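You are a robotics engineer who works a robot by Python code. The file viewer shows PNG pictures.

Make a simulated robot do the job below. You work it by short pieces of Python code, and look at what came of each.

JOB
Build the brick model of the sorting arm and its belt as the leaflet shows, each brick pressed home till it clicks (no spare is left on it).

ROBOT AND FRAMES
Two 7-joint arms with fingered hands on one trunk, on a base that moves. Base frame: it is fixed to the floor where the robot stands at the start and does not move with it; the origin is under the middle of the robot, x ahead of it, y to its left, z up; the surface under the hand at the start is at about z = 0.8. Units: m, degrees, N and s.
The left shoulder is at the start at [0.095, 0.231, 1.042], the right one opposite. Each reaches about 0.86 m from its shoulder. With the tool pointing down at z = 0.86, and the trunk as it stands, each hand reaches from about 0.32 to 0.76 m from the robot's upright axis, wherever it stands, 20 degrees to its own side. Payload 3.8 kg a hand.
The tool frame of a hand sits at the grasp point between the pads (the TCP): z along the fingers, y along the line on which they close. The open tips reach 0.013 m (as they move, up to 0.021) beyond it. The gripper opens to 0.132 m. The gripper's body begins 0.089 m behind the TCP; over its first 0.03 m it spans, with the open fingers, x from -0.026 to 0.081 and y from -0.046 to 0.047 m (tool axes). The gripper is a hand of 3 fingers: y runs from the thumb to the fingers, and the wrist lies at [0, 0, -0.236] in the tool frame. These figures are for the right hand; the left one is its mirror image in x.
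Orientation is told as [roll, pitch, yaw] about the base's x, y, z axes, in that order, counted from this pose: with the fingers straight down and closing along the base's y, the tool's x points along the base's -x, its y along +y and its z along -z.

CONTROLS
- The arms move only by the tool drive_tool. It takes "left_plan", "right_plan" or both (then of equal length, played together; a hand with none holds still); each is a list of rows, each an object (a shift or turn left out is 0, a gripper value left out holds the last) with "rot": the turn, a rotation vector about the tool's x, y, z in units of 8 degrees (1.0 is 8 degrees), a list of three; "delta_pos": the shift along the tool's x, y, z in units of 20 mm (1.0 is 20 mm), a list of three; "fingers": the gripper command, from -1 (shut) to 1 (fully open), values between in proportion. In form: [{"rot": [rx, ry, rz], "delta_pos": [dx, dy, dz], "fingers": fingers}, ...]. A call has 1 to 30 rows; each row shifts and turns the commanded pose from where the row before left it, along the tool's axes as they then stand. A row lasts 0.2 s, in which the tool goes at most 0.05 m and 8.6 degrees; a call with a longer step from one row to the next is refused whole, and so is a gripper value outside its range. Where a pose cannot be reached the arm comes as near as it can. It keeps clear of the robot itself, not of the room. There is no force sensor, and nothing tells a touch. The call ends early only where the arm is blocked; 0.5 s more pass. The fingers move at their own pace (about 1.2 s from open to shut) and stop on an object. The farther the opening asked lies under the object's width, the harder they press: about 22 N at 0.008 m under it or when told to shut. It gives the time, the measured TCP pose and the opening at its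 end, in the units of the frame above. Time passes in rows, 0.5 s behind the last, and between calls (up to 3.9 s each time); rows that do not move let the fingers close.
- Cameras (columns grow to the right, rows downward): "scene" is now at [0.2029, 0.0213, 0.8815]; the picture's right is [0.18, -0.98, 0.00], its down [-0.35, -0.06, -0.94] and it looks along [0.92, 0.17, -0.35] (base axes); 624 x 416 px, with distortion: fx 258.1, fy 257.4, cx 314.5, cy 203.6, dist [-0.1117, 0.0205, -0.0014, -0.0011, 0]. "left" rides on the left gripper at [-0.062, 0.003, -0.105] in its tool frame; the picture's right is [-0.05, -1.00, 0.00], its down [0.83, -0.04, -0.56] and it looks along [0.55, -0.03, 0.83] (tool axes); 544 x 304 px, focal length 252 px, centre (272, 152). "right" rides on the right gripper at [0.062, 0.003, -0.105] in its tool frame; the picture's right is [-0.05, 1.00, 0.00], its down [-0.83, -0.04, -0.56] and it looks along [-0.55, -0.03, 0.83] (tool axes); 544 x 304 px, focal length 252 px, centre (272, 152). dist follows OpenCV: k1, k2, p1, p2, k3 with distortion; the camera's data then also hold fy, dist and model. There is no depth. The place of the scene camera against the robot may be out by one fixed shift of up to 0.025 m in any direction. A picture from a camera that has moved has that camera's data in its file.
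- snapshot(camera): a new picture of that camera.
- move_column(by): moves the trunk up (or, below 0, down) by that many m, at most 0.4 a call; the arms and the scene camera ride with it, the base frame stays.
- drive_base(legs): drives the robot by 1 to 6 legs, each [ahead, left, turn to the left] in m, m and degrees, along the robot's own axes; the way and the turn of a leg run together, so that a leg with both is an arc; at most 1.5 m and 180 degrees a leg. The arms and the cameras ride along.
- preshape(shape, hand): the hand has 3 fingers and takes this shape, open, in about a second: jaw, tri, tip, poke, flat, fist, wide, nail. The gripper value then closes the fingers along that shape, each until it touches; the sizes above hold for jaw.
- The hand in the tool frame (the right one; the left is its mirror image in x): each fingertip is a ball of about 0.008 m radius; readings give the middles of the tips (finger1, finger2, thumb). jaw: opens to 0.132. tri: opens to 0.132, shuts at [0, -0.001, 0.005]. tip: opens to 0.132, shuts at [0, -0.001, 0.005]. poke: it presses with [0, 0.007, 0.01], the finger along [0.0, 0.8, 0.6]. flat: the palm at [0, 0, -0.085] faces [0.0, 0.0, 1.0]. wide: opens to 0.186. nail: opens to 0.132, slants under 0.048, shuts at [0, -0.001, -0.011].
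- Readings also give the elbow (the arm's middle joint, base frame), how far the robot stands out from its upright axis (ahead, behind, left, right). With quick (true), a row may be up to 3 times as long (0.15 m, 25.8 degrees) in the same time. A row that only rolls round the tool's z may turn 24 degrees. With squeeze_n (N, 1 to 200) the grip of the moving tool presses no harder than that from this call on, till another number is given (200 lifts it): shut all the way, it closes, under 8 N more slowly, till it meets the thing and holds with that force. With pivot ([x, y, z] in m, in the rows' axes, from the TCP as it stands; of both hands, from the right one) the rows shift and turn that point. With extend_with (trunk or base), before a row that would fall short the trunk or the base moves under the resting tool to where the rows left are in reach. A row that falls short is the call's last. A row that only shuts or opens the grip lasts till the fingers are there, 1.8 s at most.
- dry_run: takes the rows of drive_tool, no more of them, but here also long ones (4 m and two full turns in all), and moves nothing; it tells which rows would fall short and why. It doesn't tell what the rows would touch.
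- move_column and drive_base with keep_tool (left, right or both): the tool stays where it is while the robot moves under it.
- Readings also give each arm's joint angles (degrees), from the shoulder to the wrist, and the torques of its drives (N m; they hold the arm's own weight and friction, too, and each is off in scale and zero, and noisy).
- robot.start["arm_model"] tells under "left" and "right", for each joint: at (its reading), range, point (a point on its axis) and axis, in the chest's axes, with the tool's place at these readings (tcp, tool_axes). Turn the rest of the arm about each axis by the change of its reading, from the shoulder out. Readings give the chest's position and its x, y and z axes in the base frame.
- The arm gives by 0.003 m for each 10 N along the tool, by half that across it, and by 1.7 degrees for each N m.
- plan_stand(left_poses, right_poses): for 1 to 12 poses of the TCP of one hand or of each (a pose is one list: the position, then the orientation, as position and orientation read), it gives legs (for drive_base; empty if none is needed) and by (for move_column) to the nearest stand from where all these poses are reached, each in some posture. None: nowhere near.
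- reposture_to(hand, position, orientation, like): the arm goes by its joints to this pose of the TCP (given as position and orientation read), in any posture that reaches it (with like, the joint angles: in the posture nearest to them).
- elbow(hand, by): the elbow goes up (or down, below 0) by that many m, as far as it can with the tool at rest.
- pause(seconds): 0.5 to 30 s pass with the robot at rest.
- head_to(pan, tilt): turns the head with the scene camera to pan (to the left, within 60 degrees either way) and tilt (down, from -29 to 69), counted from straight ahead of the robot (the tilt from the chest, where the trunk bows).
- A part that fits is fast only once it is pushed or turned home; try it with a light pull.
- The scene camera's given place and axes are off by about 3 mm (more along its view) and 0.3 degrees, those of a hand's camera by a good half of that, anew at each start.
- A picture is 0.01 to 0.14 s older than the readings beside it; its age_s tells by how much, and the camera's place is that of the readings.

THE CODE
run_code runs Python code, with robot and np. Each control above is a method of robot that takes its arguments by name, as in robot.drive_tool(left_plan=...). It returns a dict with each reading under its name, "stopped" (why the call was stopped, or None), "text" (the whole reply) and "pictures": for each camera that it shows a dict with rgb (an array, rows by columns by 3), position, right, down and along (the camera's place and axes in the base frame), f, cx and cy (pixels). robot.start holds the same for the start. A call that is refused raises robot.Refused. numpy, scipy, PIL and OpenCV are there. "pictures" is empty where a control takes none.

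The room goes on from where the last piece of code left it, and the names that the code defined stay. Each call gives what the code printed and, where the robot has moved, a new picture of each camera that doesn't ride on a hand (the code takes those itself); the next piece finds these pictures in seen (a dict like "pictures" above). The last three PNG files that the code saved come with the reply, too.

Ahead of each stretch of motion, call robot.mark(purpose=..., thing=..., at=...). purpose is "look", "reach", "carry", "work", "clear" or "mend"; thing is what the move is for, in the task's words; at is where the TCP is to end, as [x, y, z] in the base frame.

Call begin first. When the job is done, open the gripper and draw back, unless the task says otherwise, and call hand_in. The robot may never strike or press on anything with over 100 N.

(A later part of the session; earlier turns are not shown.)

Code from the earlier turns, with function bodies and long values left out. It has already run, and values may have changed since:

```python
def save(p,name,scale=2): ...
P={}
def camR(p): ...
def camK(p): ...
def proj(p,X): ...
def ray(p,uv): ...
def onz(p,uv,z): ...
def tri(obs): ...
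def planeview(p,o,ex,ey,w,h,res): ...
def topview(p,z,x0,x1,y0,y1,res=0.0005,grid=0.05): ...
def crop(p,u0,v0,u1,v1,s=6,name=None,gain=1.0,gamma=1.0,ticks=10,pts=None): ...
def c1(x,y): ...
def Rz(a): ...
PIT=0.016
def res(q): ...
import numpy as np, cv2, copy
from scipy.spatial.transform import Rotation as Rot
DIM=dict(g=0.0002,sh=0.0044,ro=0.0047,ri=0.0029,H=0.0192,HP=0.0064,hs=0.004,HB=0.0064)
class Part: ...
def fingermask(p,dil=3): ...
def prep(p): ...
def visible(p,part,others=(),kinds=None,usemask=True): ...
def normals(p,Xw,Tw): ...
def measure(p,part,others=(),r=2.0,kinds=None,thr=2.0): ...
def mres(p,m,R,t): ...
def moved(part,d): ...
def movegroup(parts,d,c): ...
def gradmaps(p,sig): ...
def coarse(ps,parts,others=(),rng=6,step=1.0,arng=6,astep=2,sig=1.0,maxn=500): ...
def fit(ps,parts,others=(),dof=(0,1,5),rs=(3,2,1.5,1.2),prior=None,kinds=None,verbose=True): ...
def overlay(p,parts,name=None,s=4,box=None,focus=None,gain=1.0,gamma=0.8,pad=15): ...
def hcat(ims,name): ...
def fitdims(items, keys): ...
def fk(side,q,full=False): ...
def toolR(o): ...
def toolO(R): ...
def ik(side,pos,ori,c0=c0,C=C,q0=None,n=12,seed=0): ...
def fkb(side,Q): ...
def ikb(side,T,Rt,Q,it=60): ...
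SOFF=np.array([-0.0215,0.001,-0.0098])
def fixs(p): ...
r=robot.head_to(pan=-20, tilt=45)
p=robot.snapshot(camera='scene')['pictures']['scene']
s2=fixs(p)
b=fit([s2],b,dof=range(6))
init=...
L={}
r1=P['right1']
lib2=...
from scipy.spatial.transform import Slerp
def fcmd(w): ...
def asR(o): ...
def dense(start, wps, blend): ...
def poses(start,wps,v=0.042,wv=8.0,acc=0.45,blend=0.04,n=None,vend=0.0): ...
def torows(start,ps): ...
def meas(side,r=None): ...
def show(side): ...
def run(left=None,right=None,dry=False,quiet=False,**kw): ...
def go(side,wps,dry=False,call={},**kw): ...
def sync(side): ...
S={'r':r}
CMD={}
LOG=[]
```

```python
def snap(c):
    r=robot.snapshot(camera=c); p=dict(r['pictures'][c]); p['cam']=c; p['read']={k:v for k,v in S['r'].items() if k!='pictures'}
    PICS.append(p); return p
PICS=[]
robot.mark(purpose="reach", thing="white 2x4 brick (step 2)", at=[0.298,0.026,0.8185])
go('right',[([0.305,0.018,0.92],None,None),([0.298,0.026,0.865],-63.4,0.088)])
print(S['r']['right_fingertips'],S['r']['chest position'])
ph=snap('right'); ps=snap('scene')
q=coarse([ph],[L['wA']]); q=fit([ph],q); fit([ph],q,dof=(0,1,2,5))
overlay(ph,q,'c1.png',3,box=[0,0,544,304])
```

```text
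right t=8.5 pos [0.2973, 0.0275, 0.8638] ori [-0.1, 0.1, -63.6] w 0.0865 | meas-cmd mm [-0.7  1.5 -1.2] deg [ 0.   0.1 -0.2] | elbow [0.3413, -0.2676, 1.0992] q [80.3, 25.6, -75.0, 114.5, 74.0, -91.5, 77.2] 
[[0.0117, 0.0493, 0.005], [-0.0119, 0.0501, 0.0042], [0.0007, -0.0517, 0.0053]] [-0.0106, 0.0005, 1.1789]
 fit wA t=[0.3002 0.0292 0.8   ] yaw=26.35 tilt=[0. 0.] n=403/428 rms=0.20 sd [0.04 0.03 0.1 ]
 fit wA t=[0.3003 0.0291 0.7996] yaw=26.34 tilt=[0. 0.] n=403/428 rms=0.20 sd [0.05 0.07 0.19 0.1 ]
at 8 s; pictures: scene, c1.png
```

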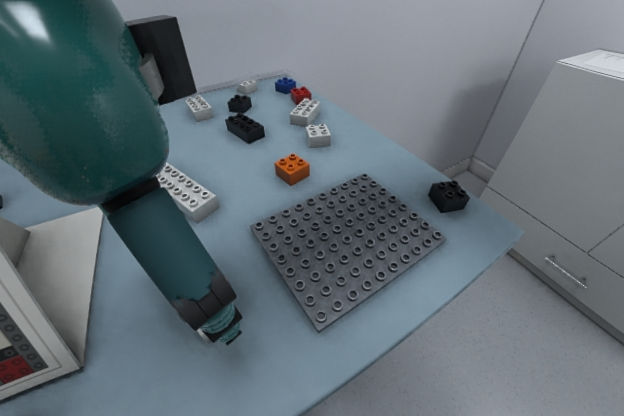

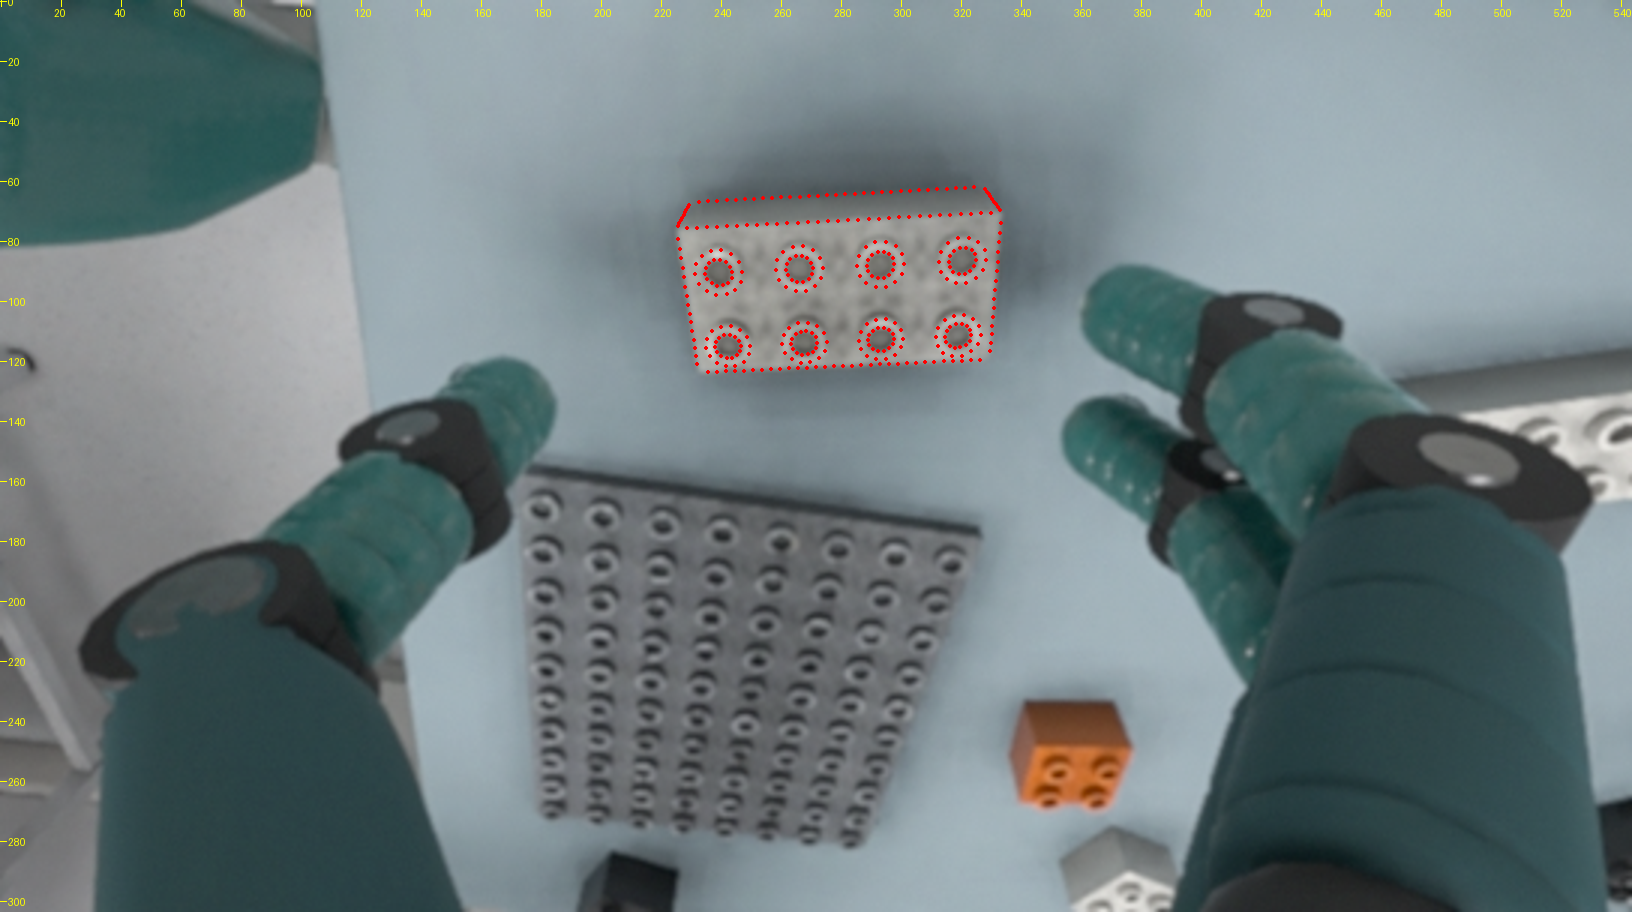

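```python
def tipsview(p,name,s=4,box=(120,60,440,200),dc=np.zeros(3)):
    side=p['cam']; r=p['read']; t,R=meas(side,r); pts=[]
    for f in r[side+'_fingertips']:
        c=t+R@(np.array(f)-dc); d=c-p['position']; d/=np.linalg.norm(d); a=np.cross(d,[0,0,1.]); a/=np.linalg.norm(a); b=np.cross(d,a)
        an=np.linspace(0,2*np.pi,30); pts+=list(proj(p,c+0.008*(np.cos(an)[:,None]*a+np.sin(an)[:,None]*b)))
    return crop(p,*box,s,name,1.2,0.8,20,pts)
tipsview(ph,'c1.png',5)
t,R=meas('right'); print(R.T@(ph['position']-t), (camR(ph)@R).round(4))
b=coarse([ph],[Part('base',8,10,'B',(0.326,-0.117,0.8),13.6)],arng=2,astep=1); b=fit([ph],b,dof=(0,1,2,5)); b6=fit([ph],b,dof=range(6))
q=coarse([ph],[L['o1']]); fit([ph],q)
```

```text
[ 0.0598454   0.00152457 -0.10419853] [[-0.0515  0.9986 -0.0012]
 [-0.8302 -0.0435 -0.5556]
 [-0.5549 -0.0277  0.8315]]
 fit base t=[ 0.3253 -0.1168  0.7992] yaw=13.52 tilt=[0. 0.] n=2948/3179 rms=0.35 sd [0.04 0.09 0.08 0.03]
 fit base t=[ 0.3253 -0.1168  0.7992] yaw=13.54 tilt=[-0.12 -0.09] n=2964/3180 rms=0.35 sd [0.04 0.12 0.1  0.05 0.06 0.04]
 fit o1 t=[ 0.4396 -0.0915  0.8   ] yaw=22.14 tilt=[0. 0.] n=217/252 rms=0.45 sd [0.13 0.15 0.53]
at 8 s; pictures: c1.png
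```

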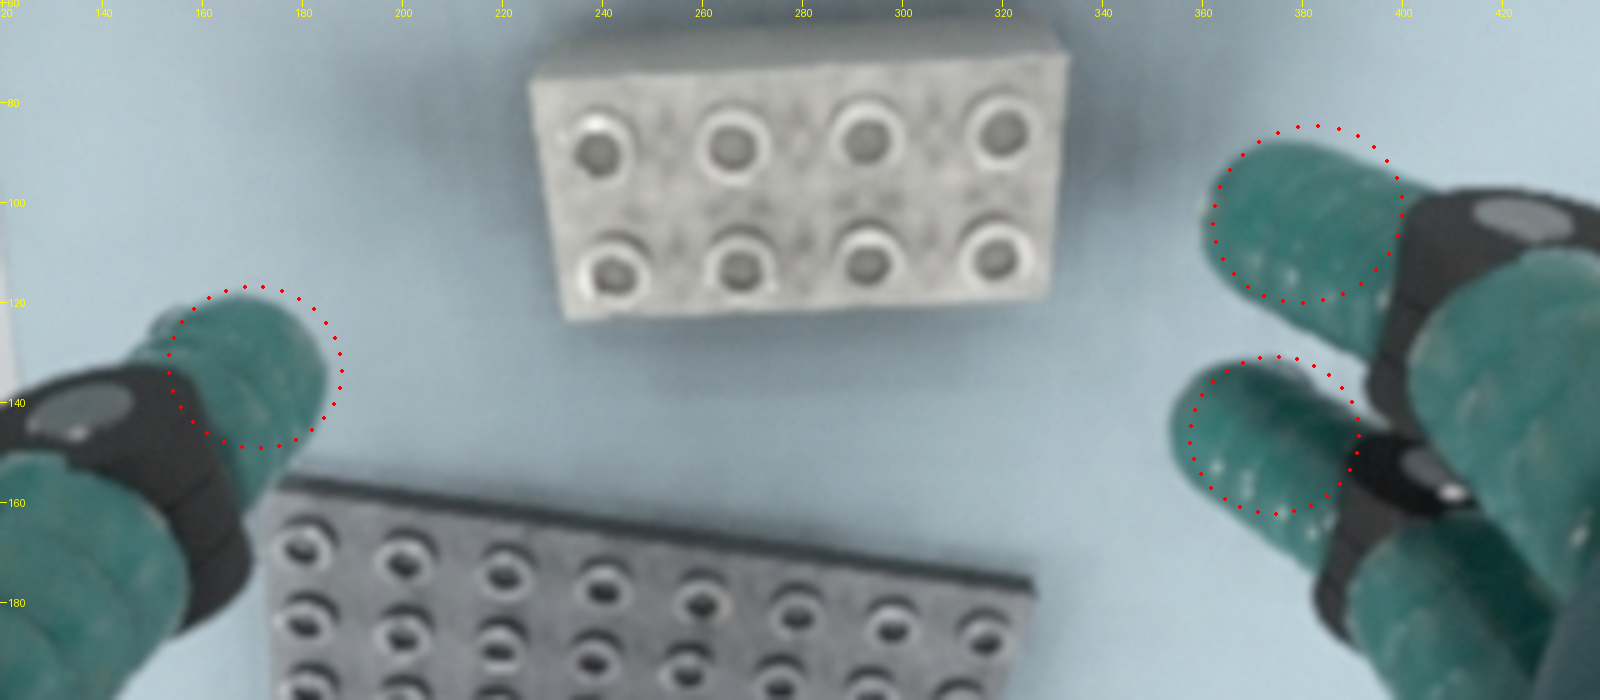

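```python
MOUNT={'right':np.array([0.062,0.003,-0.105]),'left':np.array([-0.062,0.003,-0.105])}
def orth(M): 
    u,_,v=np.linalg.svd(M); return u@v
MR={'right':orth(camR(P['right0'])@toolR([0,-0.1,0])+camR(P['right1'])@toolR([0,0,0])+camR(ph)@meas('right')[1]),
    'left':orth(camR(P['left0'])@toolR([-0.1,0,0])+camR(P['left1'])@toolR([-0.2,0.1,-0.1]))}
print(MR)
def camtcp(p):
    R=orth(camR(p)).T@MR[p['cam']]; return np.array(p['position'])-R@MOUNT[p['cam']],R
def resync(p):
    t,R=camtcp(p); s=p['cam']; print(' resync',s,np.round((t-CMD[s][0])*1e3,1),np.round(np.degrees(Rot.from_matrix(R@CMD[s][1].T).as_rotvec()),2)); CMD[s]=(t,R,CMD[s][2])
resync(ph)
def grip(side,w): 
    c=CMD[side]; return [(c[0],c[1],w)]
ps_=poses(CMD['right'],[([0.3003,0.0291,0.845],-63.66,None),([0.3003,0.0291,0.818],-63.66,None)],v=0.02)
run(right=ps_+[(ps_[-1][0],ps_[-1][1],0.052)])
print(S['r']['right_fingertips'],S['r']['right_joint torques'])
ph=snap('right'); t,R=camtcp(ph); print(t,toolO(R))
q=fit([ph],[Part('wA',4,2,'b',(0.3003,0.0291,0.7995),26.34)]); q6=fit([ph],q,dof=range(6))
overlay(ph,q6,'c1.png',4,box=[100,40,460,260])
```

```text
{'right': array([[-5.23008901e-02,  9.98631256e-01,  4.81153900e-04],
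       [-8.30171322e-01, -4.32104026e-02, -5.55831303e-01],
       [-5.55049722e-01, -2.94699121e-02,  8.31294972e-01]]), 'left': array([[-5.42492813e-02, -9.98526981e-01, -9.40158077e-04],
       [ 8.30421282e-01, -4.45933292e-02, -5.55348476e-01],
       [ 5.54488512e-01, -3.09079830e-02,  8.31617212e-01]])}
 resync right [-0.9 -1.  -2. ] [ 0.1   0.05 -0.16]
right t=11.3 pos [0.2998, 0.0295, 0.8191] ori [0.1, -0.3, -63.5] w 0.0576 | meas-cmd mm [-0.5  0.4  1.1] deg [-0.2 -0.2  0.2] | elbow [0.3335, -0.2634, 1.0783] q [76.9, 23.7, -79.1, 110.5, 68.5, -88.3, 75.3] 
[[0.0129, 0.0367, 0.0056], [-0.0121, 0.0372, 0.0044], [-0.0002, -0.0376, 0.0037]] [12.54, 2.09, 6.8, 2.22, -0.02, 0.09, 0.05]
[0.30012716 0.03076698 0.81906637] [  0.13071152  -0.15944252 -63.39634119]
 fit wA t=[0.2994 0.0294 0.7995] yaw=26.56 tilt=[0. 0.] n=367/401 rms=0.39 sd [0.05 0.04 0.12]
 fit wA t=[0.2992 0.0299 0.8008] yaw=26.52 tilt=[-0.2   0.55] n=375/398 rms=0.24 sd [0.08 0.11 0.13 0.21 0.25 0.15]
at 11 s; pictures: scene, c1.png
```

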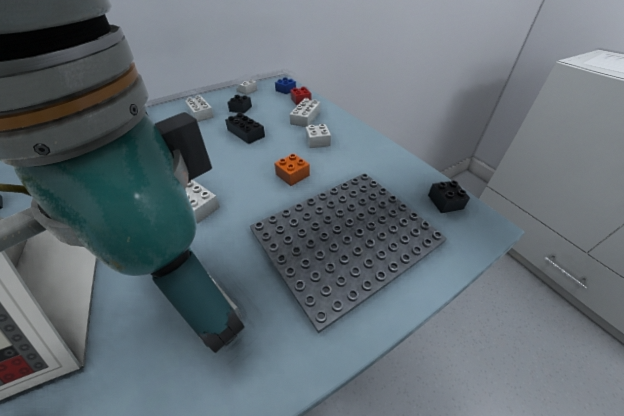

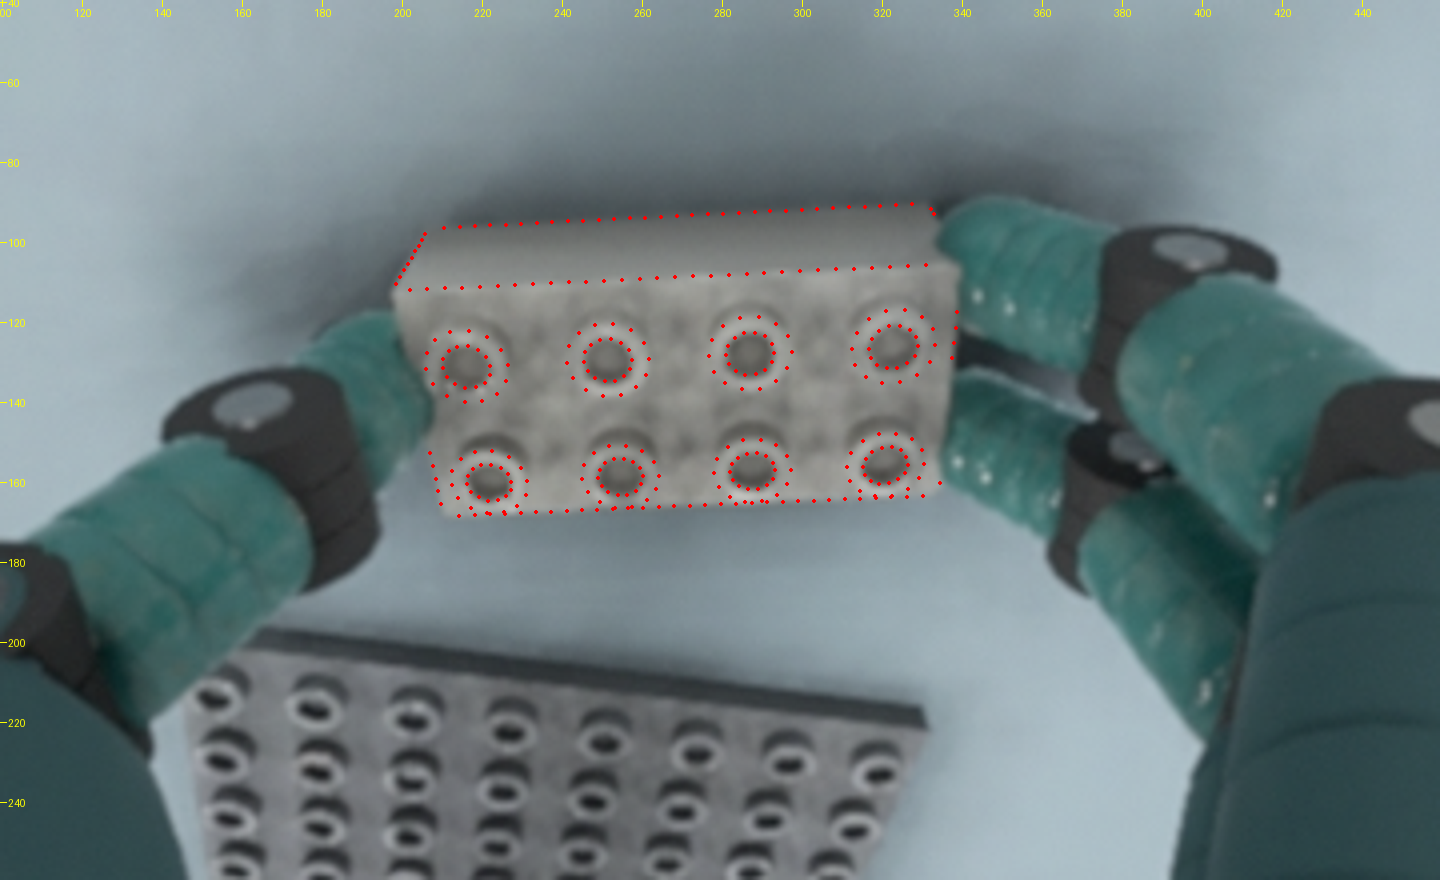

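```python
lib3=r'''
def seat(name,nx,ny,kind,row,col,z,dyaw):
    b=ST[0]; q=Part(name,nx,ny,kind); q.t=b.w([(row-3.5)*PIT,(4.5-col)*PIT,DIM['HB']+z]); q.R=b.R@Rz(dyaw); return q
def nearest_sym(tg,cur):
    n=4 if (tg.nx==tg.ny and tg.kind!='s') else (2 if tg.kind!='s' else 1); best=None
    for k in range(n):
        R=tg.R@Rz(360/n*k); a=Rot.from_matrix(R@cur.R.T).magnitude()
        if best is None or a<best[0]: best=(a,R)
    q=tg.copy(); q.R=best[1]; return q
def intool(q,t,R): h=q.copy(); h.t=R.T@(q.t-t); h.R=R.T@q.R; return h
def inworld(h,t,R): q=h.copy(); q.t=t+R@h.t; q.R=R@h.R; return q
def tcpfor(h,tg): R=tg.R@h.R.T; return tg.t-R@h.t,R
def applycam(p,a,b):
    # parts fitted at b in p really are at a: move the camera
    Rg=a.R@b.R.T; q=dict(p); q['position']=Rg@(np.array(p['position'])-b.t)+a.t
    for k in ('right','down','along'): q[k]=Rg@np.array(p[k])
    return q
def localize(p,parts,others=(),rng=3,prior=(5,5,5,.5,.5,1),verbose=True,arng=0.0,astep=1):
    prep(p); g=coarse([p],parts,others,rng=rng,step=0.75 if rng<5 else 1.5,arng=arng,astep=astep) if rng else parts
    g=fit([p],g,others,dof=range(6),prior=prior,rs=(2.5,1.5,1.2,1.2),verbose=False)
    if verbose: print(' loc',p.get('cam'),'shift mm',np.round((g[0].t-parts[0].t)*1e3,2),'deg',np.round(np.degrees(Rot.from_matrix(g[0].R@parts[0].R.T).as_rotvec()),2))
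    return applycam(p,parts[0],g[0])
def scenepic():
    p=snap('scene'); hd=np.array(S['r']['robot x, y, heading'])[2]; q=dict(p); Rc=orth(camR(p))
    q['position']=np.array(p['position'])+Rz(hd)@SC['off']
    for k in ('right','down','along'): q[k]=Rz(hd)@SC['R']@Rz(-hd)@np.array(p[k])
    return q
def relerr(q,tg):
    B=ST[0].R; return B.T@(q.t-tg.t)*1e3, np.degrees(B.T@Rot.from_matrix(q.R@tg.R.T).as_rotvec())
def inspect(side,tg,name='c1.png',usescene=True,rng=2.25,hprior=(3,3,1.5,1.5,1.5,3),gamma=0.8):
    ph=snap(side); ps=scenepic(); h=HELD[side]
    q=inworld(h,*camtcp(ph)); q=fit([ph],[q],dof=range(6),prior=hprior,rs=(2.5,1.5,1.2),verbose=False)[0]; h1=intool(q,*camtcp(ph))
    a=localize(ph,ST,[q],rng=rng); q=inworld(h1,*camtcp(a)); tg=nearest_sym(tg,q)
    e=relerr(q,tg); print(' hand only: err v,w,z mm',np.round(e[0],2),'deg',np.round(e[1],2))
    b=localize(ps,ST,[q],rng=rng)
    if usescene:
        q=fit([a,b],[q],ST,dof=range(6),prior=(3,3,3,2,2,3),rs=(2,1.5,1.2))[0]
        e=relerr(q,tg); print(' both     : err v,w,z mm',np.round(e[0],2),'deg',np.round(e[1],2))
    t,R=camtcp(a); h2=intool(q,t,R); print(' in hand',np.round(h2.t*1e3,2),'change',np.round((h2.t-h.t)*1e3,2),np.round(np.degrees(Rot.from_matrix(h2.R@h.R.T).as_rotvec()),2))
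    print(' tcp(vis)-cmd',np.round((t-CMD[side][0])*1e3,2),np.round(np.degrees(Rot.from_matrix(R@CMD[side][1].T).as_rotvec()),2))
    HELD[side]=h2
    hcat([overlay(a,ST+[q],None,4,focus=[q],pad=45,gamma=gamma),overlay(b,ST+[q],None,6,focus=[q],pad=35,gamma=gamma)],name)
    V.update(a=a,b=b,q=q,tg=tg,t=t,R=R)
    return q
def target_cmd(side,dz,off=(0,0),tilt=1.0):
    # commanded pose that puts the held part dz above its seat, from the last inspection
    q,tg=V['q'],V['tg']; B=ST[0].R; rv=B.T@Rot.from_matrix(tg.R@q.R.T).as_rotvec(); rv[:2]*=tilt; Rg=Rot.from_rotvec(B@rv).as_matrix()
    t2=Rg@(V['t']-q.t)+tg.t+B@np.array([off[0],off[1],dz])
    return CMD[side][0]+(t2-V['t']),Rg@CMD[side][1]
'''
open('lib3.py','w').write(lib3); exec(lib3)
V={}; HELD={}
ST=[Part('base',8,10,'B',(0.3253,-0.1170,0.7998),13.5)]
# scene camera correction from the plate
p=dict(P['scene2']); SC={'off':SOFF,'R':np.eye(3)}; pf=fixs(p); pf['cam']='scene'; a=localize(pf,ST,rng=6)
SC['off']=a['position']-p['position']; SC['R']=orth(camR(a)).T@orth(camR(p)); print(SC)
HELD['right']=intool(q6[0],*camtcp(ph)); print(HELD['right'].t)
tg=seat('wA',4,2,'b',4.5,1.5,0,90)
t,R=tcpfor(HELD['right'],tg); print(t,toolO(R))
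robot.mark(purpose="carry", thing="white 2x4 brick (step 2)", at=[float(x) for x in t])
c=CMD['right'][0]; yaw=toolO(R)[2]
go('right',[(c+[0,0,0.045],None,None),(t+[0,0,0.04],yaw,None),(t+[0,0,0.0095],yaw,None)],blend=0.025)
q=inspect('right',tg)
```

```text
loc scene shift mm [-2.2  -3.47 -1.38] deg [ 0.1  -0.27  0.39]
{'off': array([-0.01772543,  0.00582077, -0.00790638]), 'R': array([[ 0.99996584,  0.00678652,  0.00471759],
       [-0.00679515,  0.99997526,  0.00181624],
       [-0.00470515, -0.00184824,  0.99998722]])}
[-0.00030312 -0.00122867  0.01823807]
[ 0.32921299 -0.0654986   0.82404396] [ 0.1993978   0.41613598 13.58561605]
right t=14.3 pos [0.3287, -0.0635, 0.8347] ori [-0.1, -0.1, 13.7] w 0.0578 | meas-cmd mm [-0.5  2.   1.2] deg [-0.1 -0.1  0.1] | elbow [0.3225, -0.3565, 1.1297] q [80.1, 42.1, -82.7, 119.1, 73.7, -80.5, -8.9] 
 loc right shift mm [ 0.82 -0.8  -0.31] deg [-0.02  0.17  0.07]
 hand only: err v,w,z mm [ 0.84  2.54 10.94] deg [-0.33 -0.26  0.1 ]
 loc scene shift mm [-0.05  0.01 -0.08] deg [-0.08  0.04 -0.01]
 fit wA t=[ 0.33   -0.0639  0.8167] yaw=103.65 tilt=[-0.46  0.19] n=736/775 rms=0.24 sd [0.09 0.07 0.11 0.21 0.17 0.13]
 both     : err v,w,z mm [ 0.92  2.57 10.86] deg [-0.29 -0.41  0.15]
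 in hand [-0.13 -1.28 18.02] change [ 0.18 -0.05 -0.22] [ 0.05  0.22 -0.11]
 tcp(vis)-cmd [0.25 2.83 1.13] [ 0.01 -0.21  0.04]
at 14 s; pictures: scene, c1.png
```

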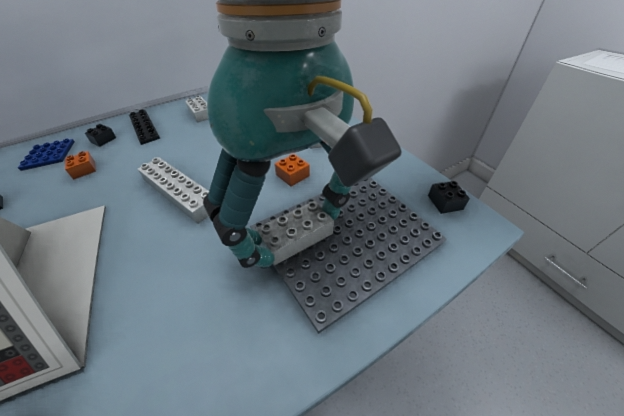

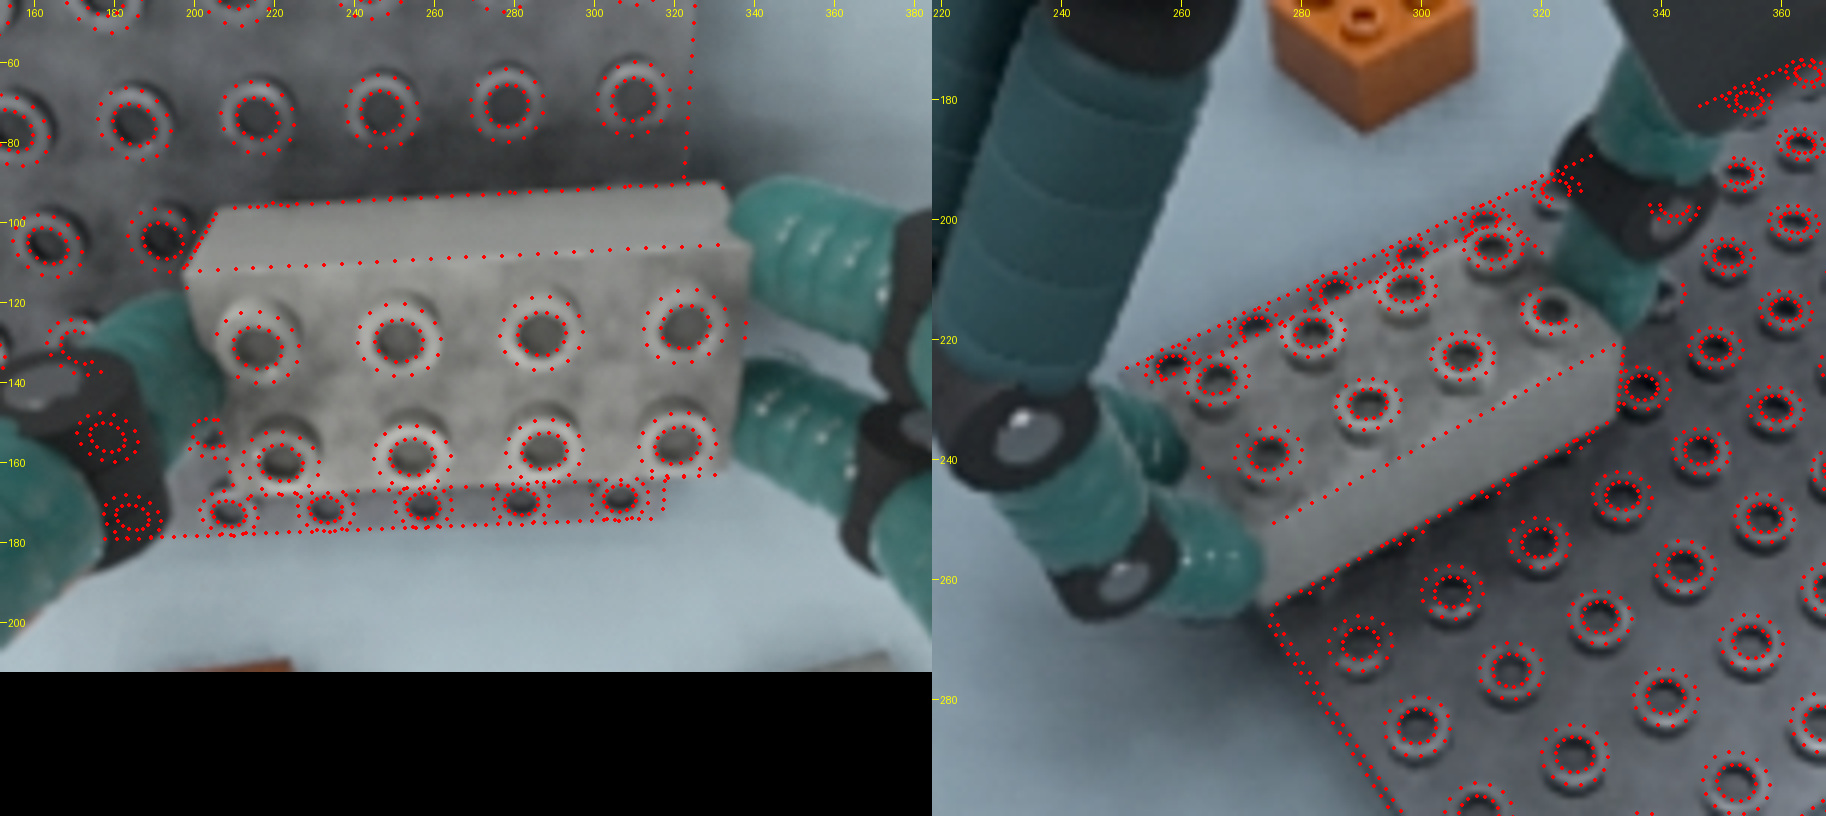

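```python
t,R=target_cmd('right',0.0053)
go('right',[(t,R,None)],v=0.004)
q=inspect('right',tg); print(S['r']['right_joint torques'])
```

```text
right t=15.3 pos [0.3299, -0.0662, 0.83] ori [0.2, 0.2, 13.6] w 0.0578 | meas-cmd mm [0.8 2.1 2. ] deg [-0.  -0.2  0.2] | elbow [0.3196, -0.3588, 1.1283] q [79.5, 42.5, -83.0, 118.7, 73.6, -80.0, -9.7] 
 loc right shift mm [ 1.49 -0.98  0.21] deg [-0.09  0.19  0.04]
 hand only: err v,w,z mm [0.26 0.01 6.07] deg [ 0.01 -0.08  0.17]
 loc scene shift mm [ 0.01  0.03 -0.09] deg [-0.04  0.01  0.  ]
 fit wA t=[ 0.33   -0.0665  0.8117] yaw=103.64 tilt=[-0.17  0.03] n=738/774 rms=0.23 sd [0.09 0.07 0.11 0.2  0.17 0.13]
 both     : err v,w,z mm [ 0.36 -0.01  5.91] deg [-0.06 -0.16  0.14]
 in hand [-0.17 -1.3  18.03] change [-0.04 -0.02  0.02] [ 0.06 -0.15  0.01]
 tcp(vis)-cmd [0.54 2.92 1.76] [ 0.   -0.22  0.19]
[12.84, 3.85, 6.49, 1.53, -0.05, 0.09, 0.09]
at 15 s; pictures: scene, c1.png
```

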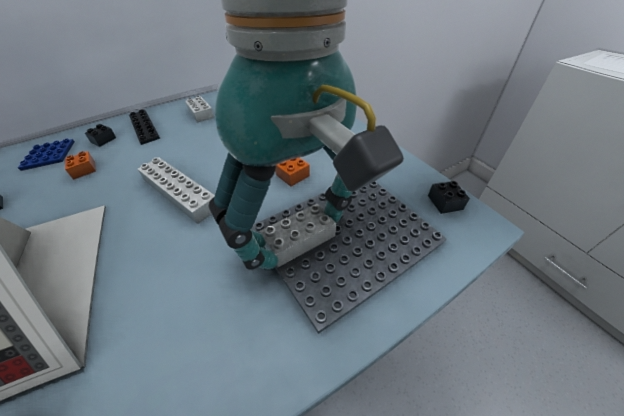

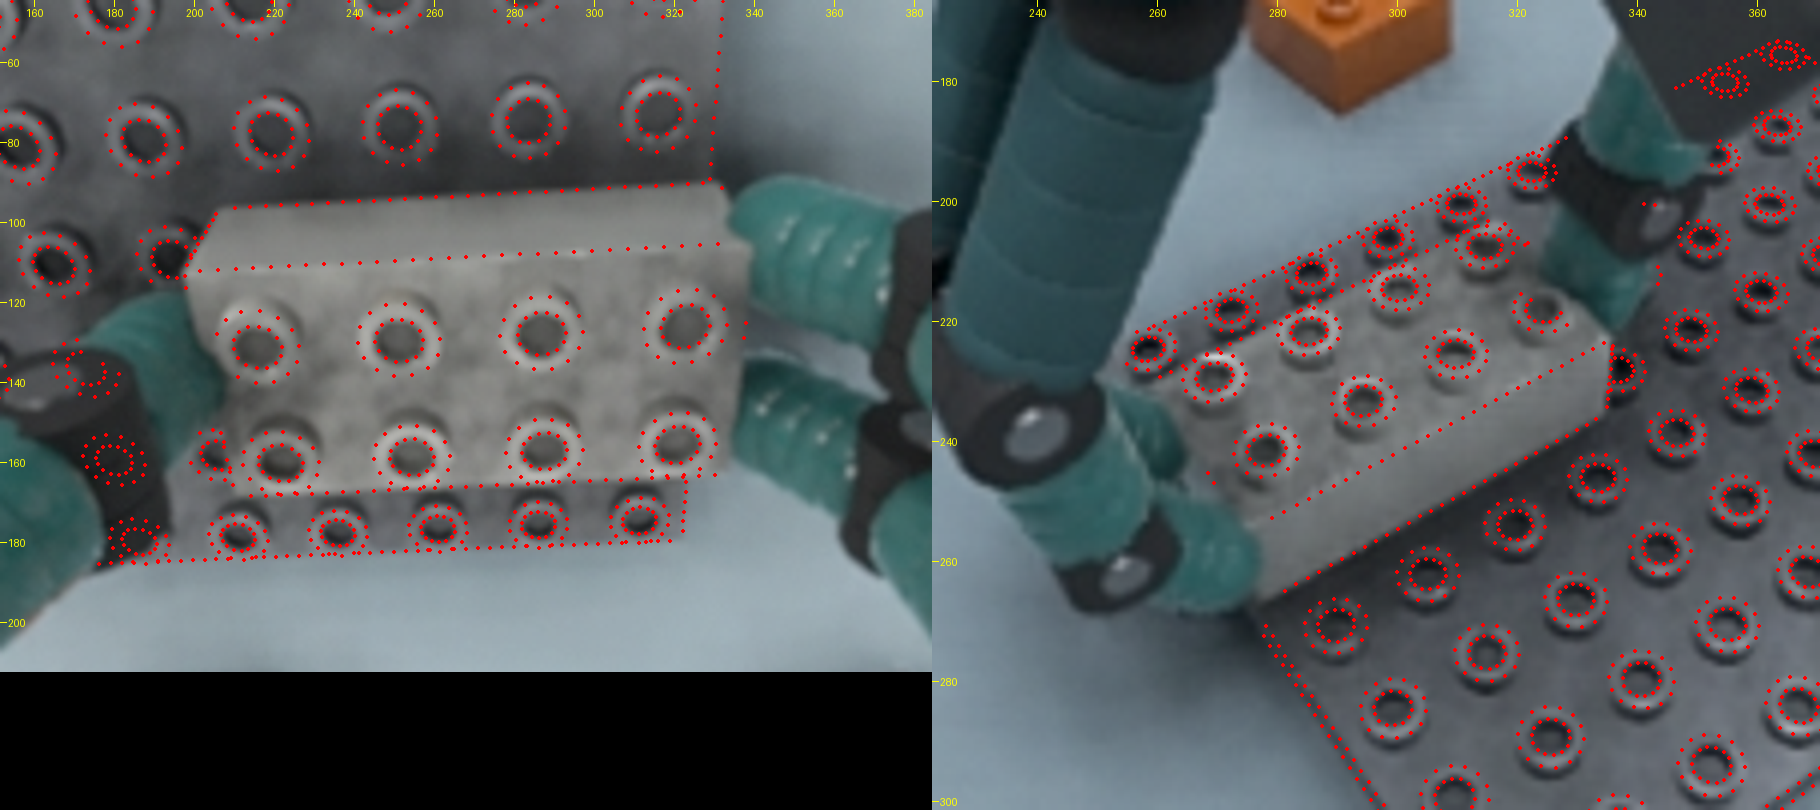

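```python
t,R=target_cmd('right',-0.003)
robot.mark(purpose="work", thing="press white 2x4 brick home", at=[float(x) for x in t])
t1,_=target_cmd('right',0.0045)
go('right',[(t1,R,None),(t,R,None)],v=0.003,blend=0.0005)
q=inspect('right',tg); print(S['r']['right_joint torques'],S['r']['right_fingertips'])
```

```text
right t=16.7 pos [0.3302, -0.0654, 0.8267] ori [0.3, 0.0, 13.5] w 0.0582 | meas-cmd mm [1.4 3.  7.6] deg [ 0.1 -0.6  0.2] | elbow [0.3219, -0.3594, 1.1251] q [79.0, 42.3, -83.2, 118.5, 72.9, -79.6, -9.7] 
 loc right shift mm [ 0.96 -0.84  0.05] deg [-0.14  0.13 -0.09]
 hand only: err v,w,z mm [-0.06  0.09  3.56] deg [ 0.17 -0.86  0.06]
 loc scene shift mm [ 0.09 -0.   -0.05] deg [-0.06  0.08 -0.1 ]
 fit wA t=[ 0.3297 -0.0665  0.8094] yaw=103.59 tilt=[-1.04 -0.42] n=736/780 rms=0.24 sd [0.09 0.07 0.11 0.2  0.17 0.13]
 both     : err v,w,z mm [0.02 0.1  3.55] deg [ 0.17 -1.11  0.09]
 in hand [-0.37 -1.88 16.75] change [-0.2  -0.58 -1.28] [-0.08 -0.75  0.16]
 tcp(vis)-cmd [0.1  3.49 7.04] [ 0.17 -0.56  0.44]
[8.53, 2.81, 2.44, 0.44, 0.02, 0.03, 0.1] [[0.0118, 0.0363, 0.005], [-0.0117, 0.0356, 0.0044], [0.0001, -0.0397, 0.0037]]
at 17 s; pictures: scene, c1.png
```

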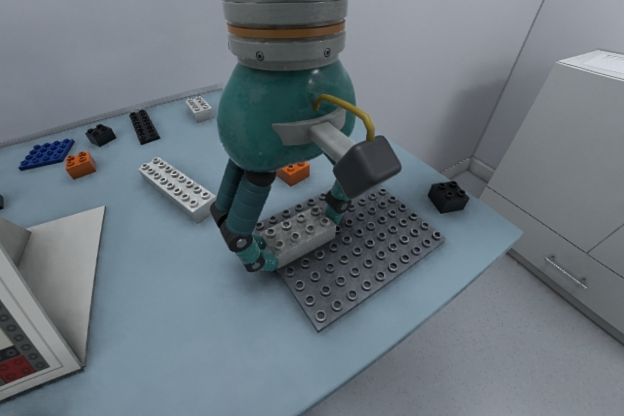

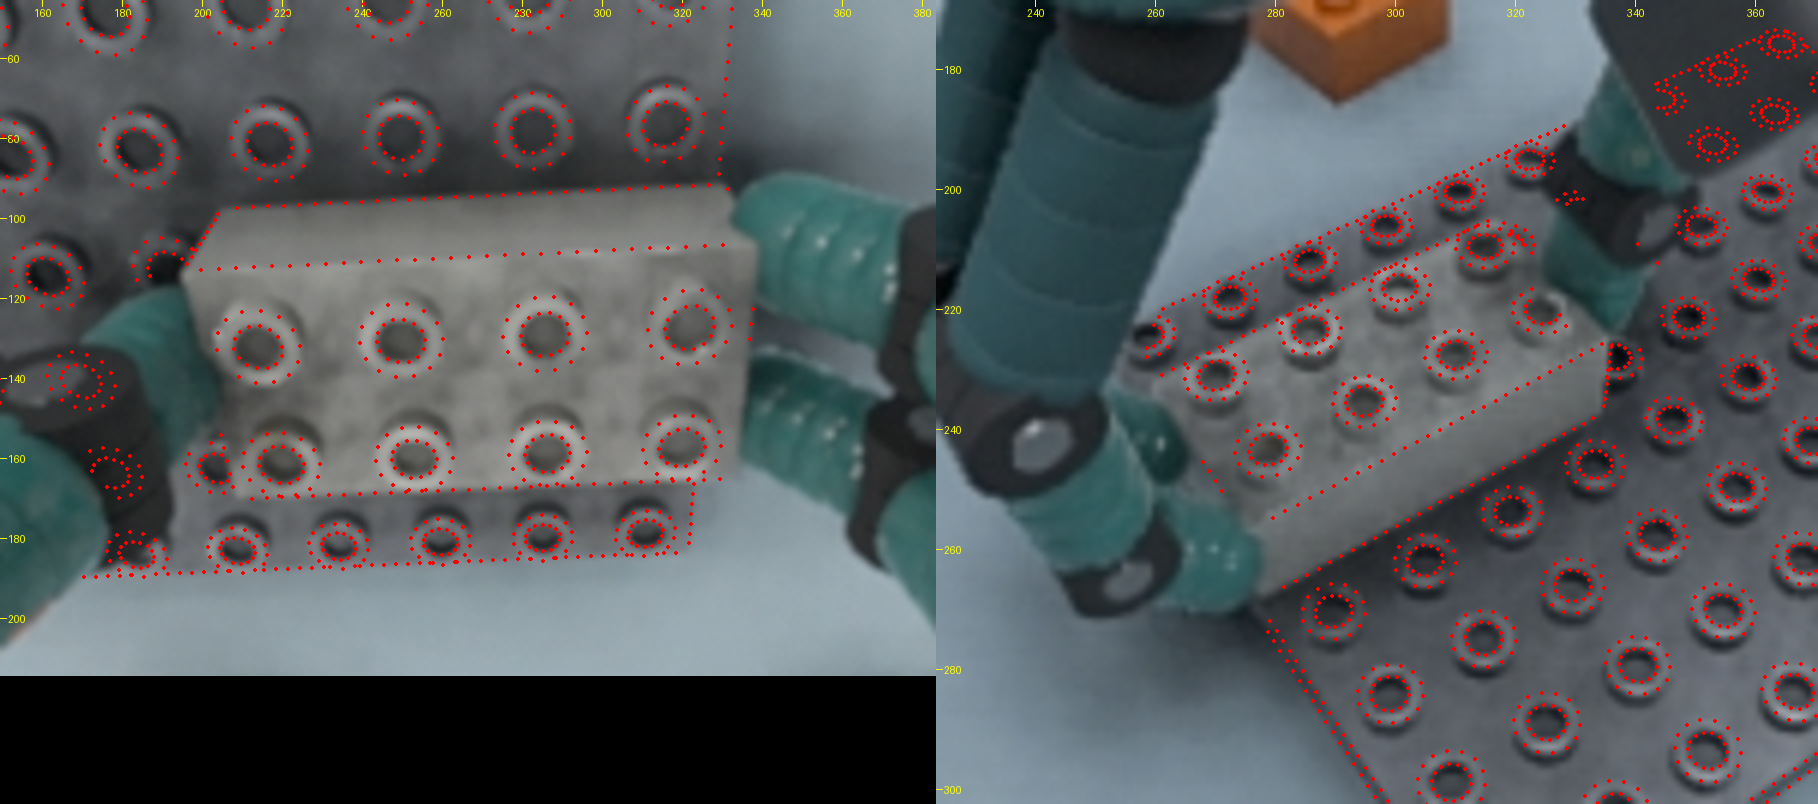

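```python
c=CMD['right']
go('right',[(c[0]+[0,0,-0.004],None,None)],v=0.003)
q=inspect('right',tg); print(S['r']['right_joint torques'],S['r']['right_fingertips'])
```

```text
right t=17.7 pos [0.329, -0.0654, 0.8254] ori [0.3, 0.1, 13.8] w 0.0581 | meas-cmd mm [ 0.2  3.  10.3] deg [ 0.1 -0.5  0.5] | elbow [0.3209, -0.3583, 1.123] q [78.7, 42.3, -83.3, 118.3, 72.6, -79.4, -9.9] 
 loc right shift mm [ 0.23 -1.81  1.4 ] deg [-0.17  0.18 -0.16]
 hand only: err v,w,z mm [0.01 0.08 3.35] deg [ 0.06 -1.16  0.05]
 loc scene shift mm [ 0.1   0.06 -0.07] deg [-0.1  0.1 -0.1]
 fit wA t=[ 0.3297 -0.0665  0.8092] yaw=103.61 tilt=[-1.27 -0.42] n=747/781 rms=0.23 sd [0.09 0.07 0.11 0.19 0.16 0.13]
 both     : err v,w,z mm [0.04 0.1  3.39] deg [ 0.11 -1.33  0.11]
 in hand [-0.24 -2.01 14.61] change [ 0.13 -0.13 -2.14] [ 0.12 -0.23  0.01]
 tcp(vis)-cmd [0.21 3.66 8.74] [ 0.22 -0.53  0.47]
[7.35, 3.86, 1.42, -0.23, -0.29, -0.12, -0.01] [[0.0118, 0.0363, 0.005], [-0.0118, 0.0363, 0.004], [0.0001, -0.0397, 0.0037]]
at 18 s; pictures: scene, c1.png
```

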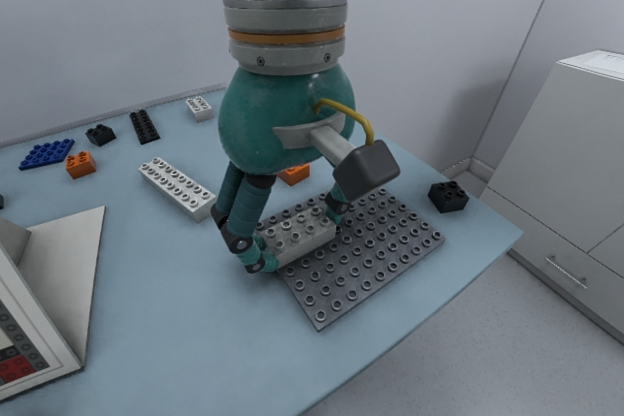

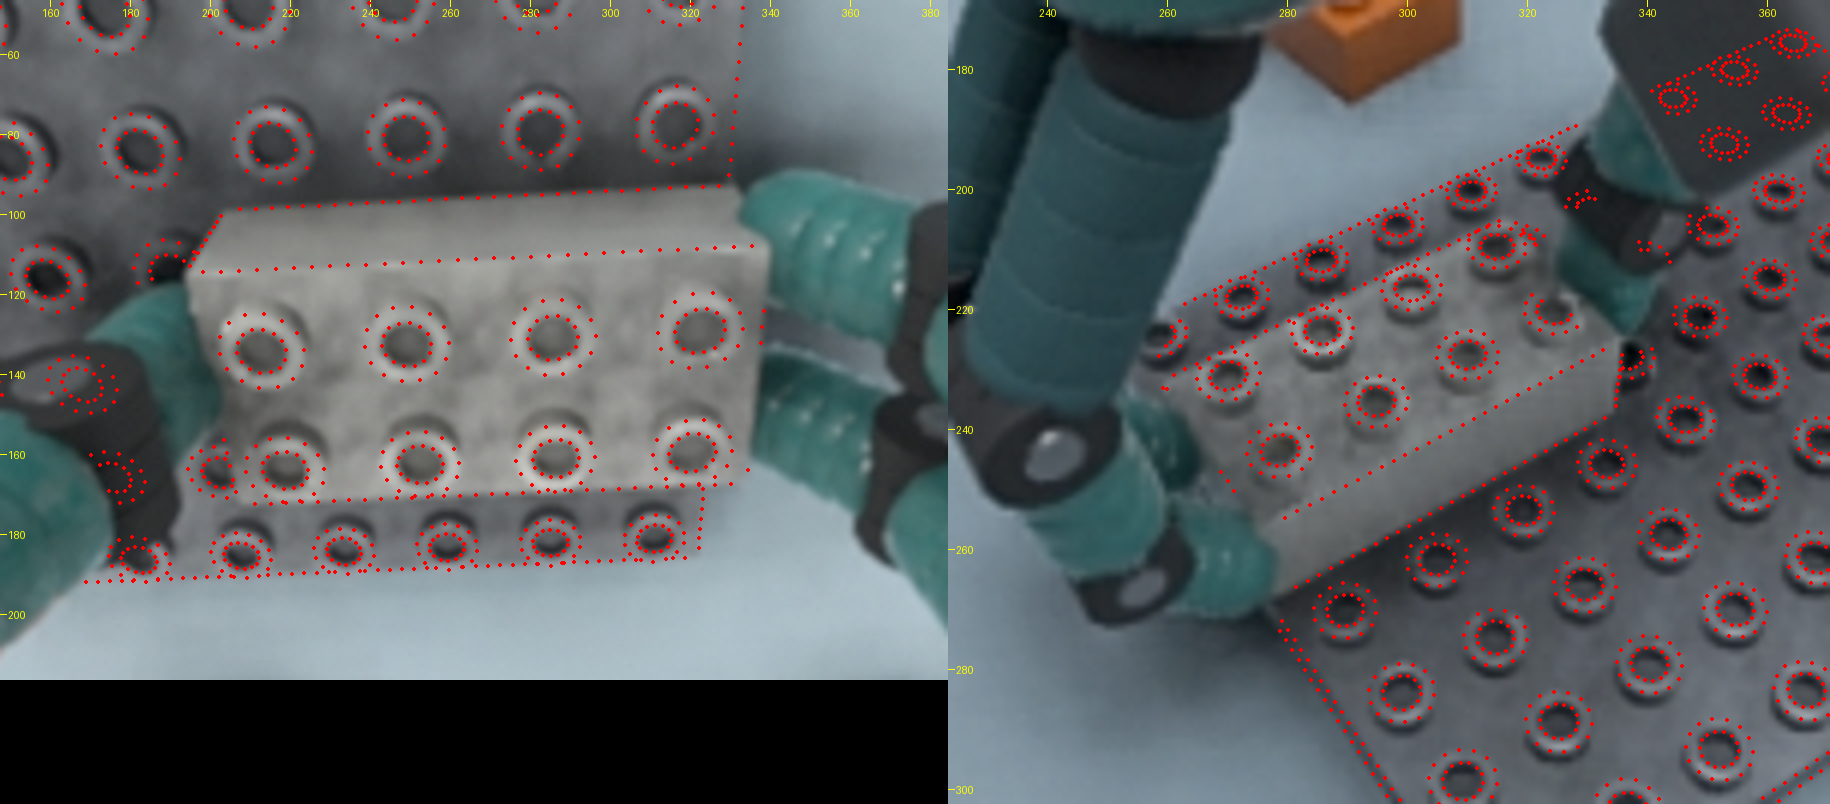

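```python
def bias(side): return V['t']-CMD[side][0]
c=CMD['right']; R=c[1]
b0=np.array([0.0005,0.003,0.0015])   # unloaded offset between seen and commanded pose
up=c[0]+[0,0,0.007]
top=V['tg'].t+[0,0,0.0034+0.0192+0.0042+0.013]-b0+R@np.array([0,-0.002,0])
robot.mark(purpose="work", thing="press white 2x4 brick home", at=[float(x) for x in top])
ps_=[(c[0]+[0,0,0.0035],R,c[2]),(up,R,c[2]),(up,R,0.072)]
ps_+=poses(ps_[-1],[(top+[0,0,0.004],None,None)],v=0.02); ps_+=[(ps_[-1][0],R,0.0)]
run(right=ps_)
print(S['r']['right_joint torques'],S['r']['right_fingertips'])
def check(side,tg,dz=0.003,name='c1.png',gamma=0.8,usehand=True,usescene=True):
    ph=snap(side); ps=scenepic(); q=tg.copy(); q.t=tg.t+[0,0,dz]; oth=[o for o in ST if o.name!=tg.name]
    a=localize(ph,oth,[q],rng=2.25,verbose=False); b=localize(ps,oth,[q],rng=2.25,verbose=False)
    pp=([a] if usehand else [])+([b] if usescene else [])
    best=None
    for z in np.arange(-1,5.6,0.5):
        q.t=tg.t+[0,0,z*1e-3]; sc=0
        for p in pp:
            m=measure(p,q,oth,1.5); sc+=np.sum(m['w']*np.exp(-0.5*(mres(p,m,q.R,q.t)/m['w']/0.4)**2))
        if best is None or sc>best[0]: best=(sc,z)
    q.t=tg.t+[0,0,best[1]*1e-3]
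    q=fit(pp,[q],oth,dof=range(6),prior=(1,1,3,2,2,1),rs=(2,1.5,1.2),verbose=False)[0]; e=relerr(q,tg)
    t,R=camtcp(a)
    print(' CHECK',tg.name,'z0',best[1],'err mm',np.round(e[0],2),'deg',np.round(e[1],2),'| tcp above seat',np.round(ST[0].R.T@(t-tg.t)*1e3,1),'tcp(vis)-cmd',np.round((t-CMD[side][0])*1e3,1))
    hcat([overlay(a,oth+[q],None,4,focus=[q],pad=45,gamma=gamma),overlay(b,oth+[q],None,6,focus=[q],pad=35,gamma=gamma)],name)
    V.update(a=a,b=b,q=q,tg=tg,t=t,R=R); return q
q=check('right',V['tg'])
```

```text
right t=23.4 pos [0.3305, -0.0705, 0.85] ori [0.2, 0.4, 13.6] w 0.0001 | meas-cmd mm [0.9 1.  1.9] deg [-0.1 -0.2  0.3] | elbow [0.3234, -0.3662, 1.1391] q [82.0, 44.4, -82.1, 120.6, 76.5, -80.5, -9.4] 
[13.11, 3.58, 6.72, 1.33, 0.01, 0.07, 0.08] [[0.0116, 0.0045, 0.0048], [-0.0121, 0.0052, 0.0032], [-0.0006, -0.0035, 0.0028]]
 CHECK wA z0 3.0 err mm [-0.03  0.07  2.87] deg [ 0.44  0.26 -0.14] | tcp above seat [ 0.  -2.4 44. ] tcp(vis)-cmd [0.7 2.6 1.7]
at 23 s; pictures: scene, c1.png
```

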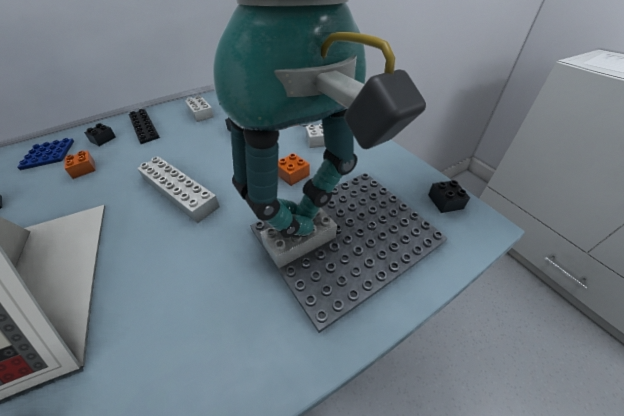

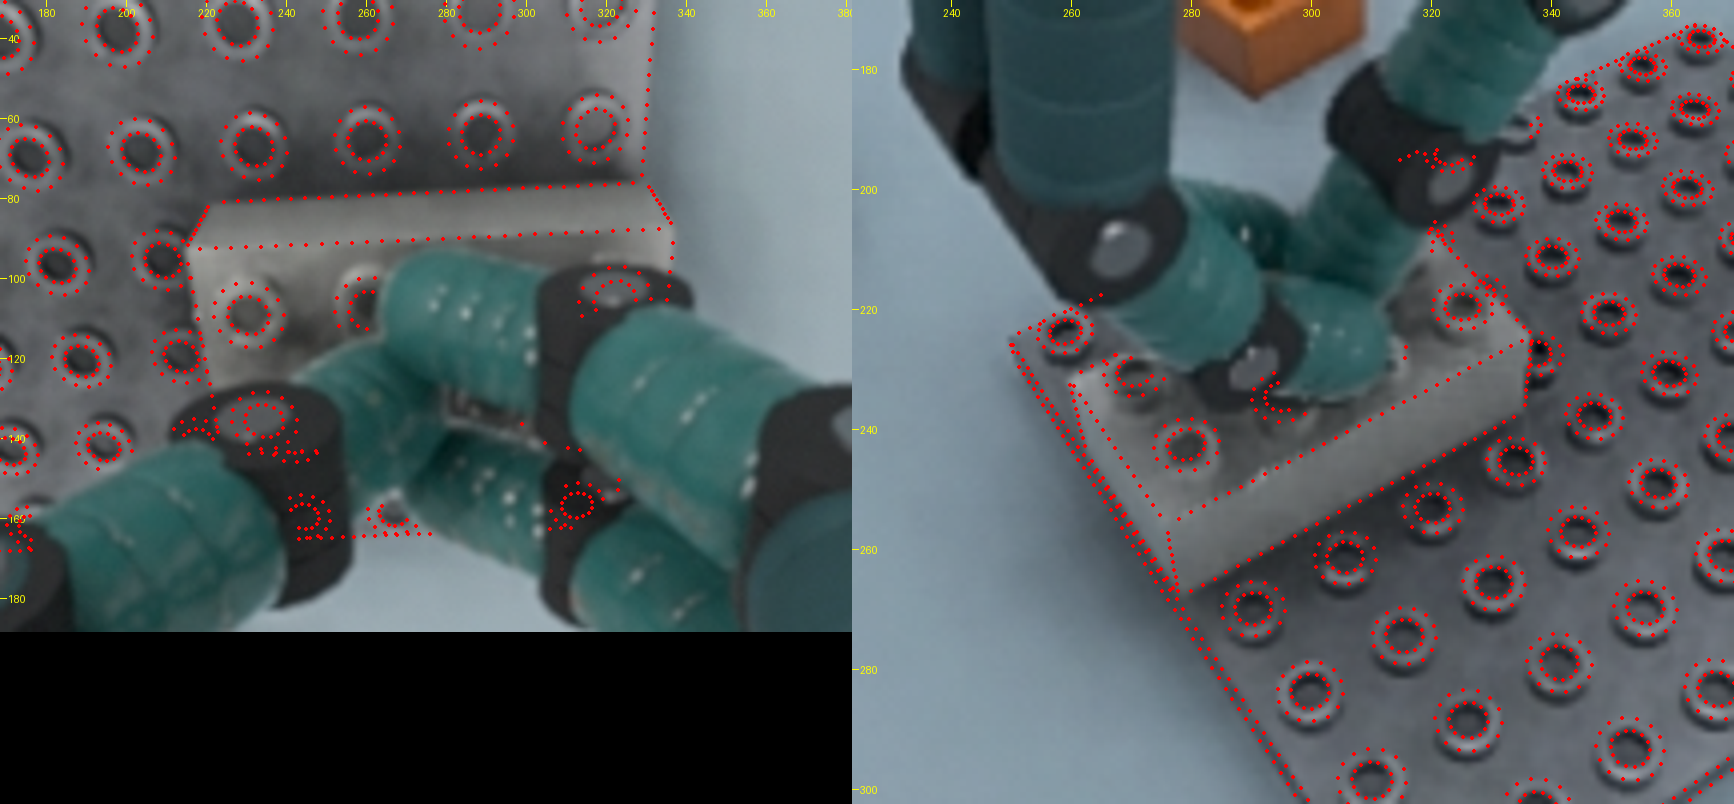

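```python
c=CMD['right']
go('right',[(c[0]+[0,0,-0.017],None,None)],v=0.005)
print(S['r']['right_joint torques'],S['r']['right_fingertips'])
q=check('right',V['tg'])
```

```text
right t=25.1 pos [0.3312, -0.0683, 0.8402] ori [0.6, -0.1, 13.7] w 0.0001 | meas-cmd mm [1.6 3.2 9.1] deg [ 0.4 -0.6  0.4] | elbow [0.3234, -0.3643, 1.1367] q [80.9, 43.8, -82.7, 120.0, 74.8, -79.7, -9.6] 
[7.29, 3.32, 0.67, 0.58, 0.23, -0.28, 0.1] [[0.0118, 0.002, 0.0026], [-0.0122, 0.0027, 0.0031], [0.0006, 0.0012, 0.0008]]
 CHECK wA z0 1.0 err mm [-0.12  0.16  1.92] deg [-1.17 -0.67 -0.11] | tcp above seat [ 0.8 -0.5 34. ] tcp(vis)-cmd [0.9 4.6 8.7]
at 25 s; pictures: scene, c1.png
```

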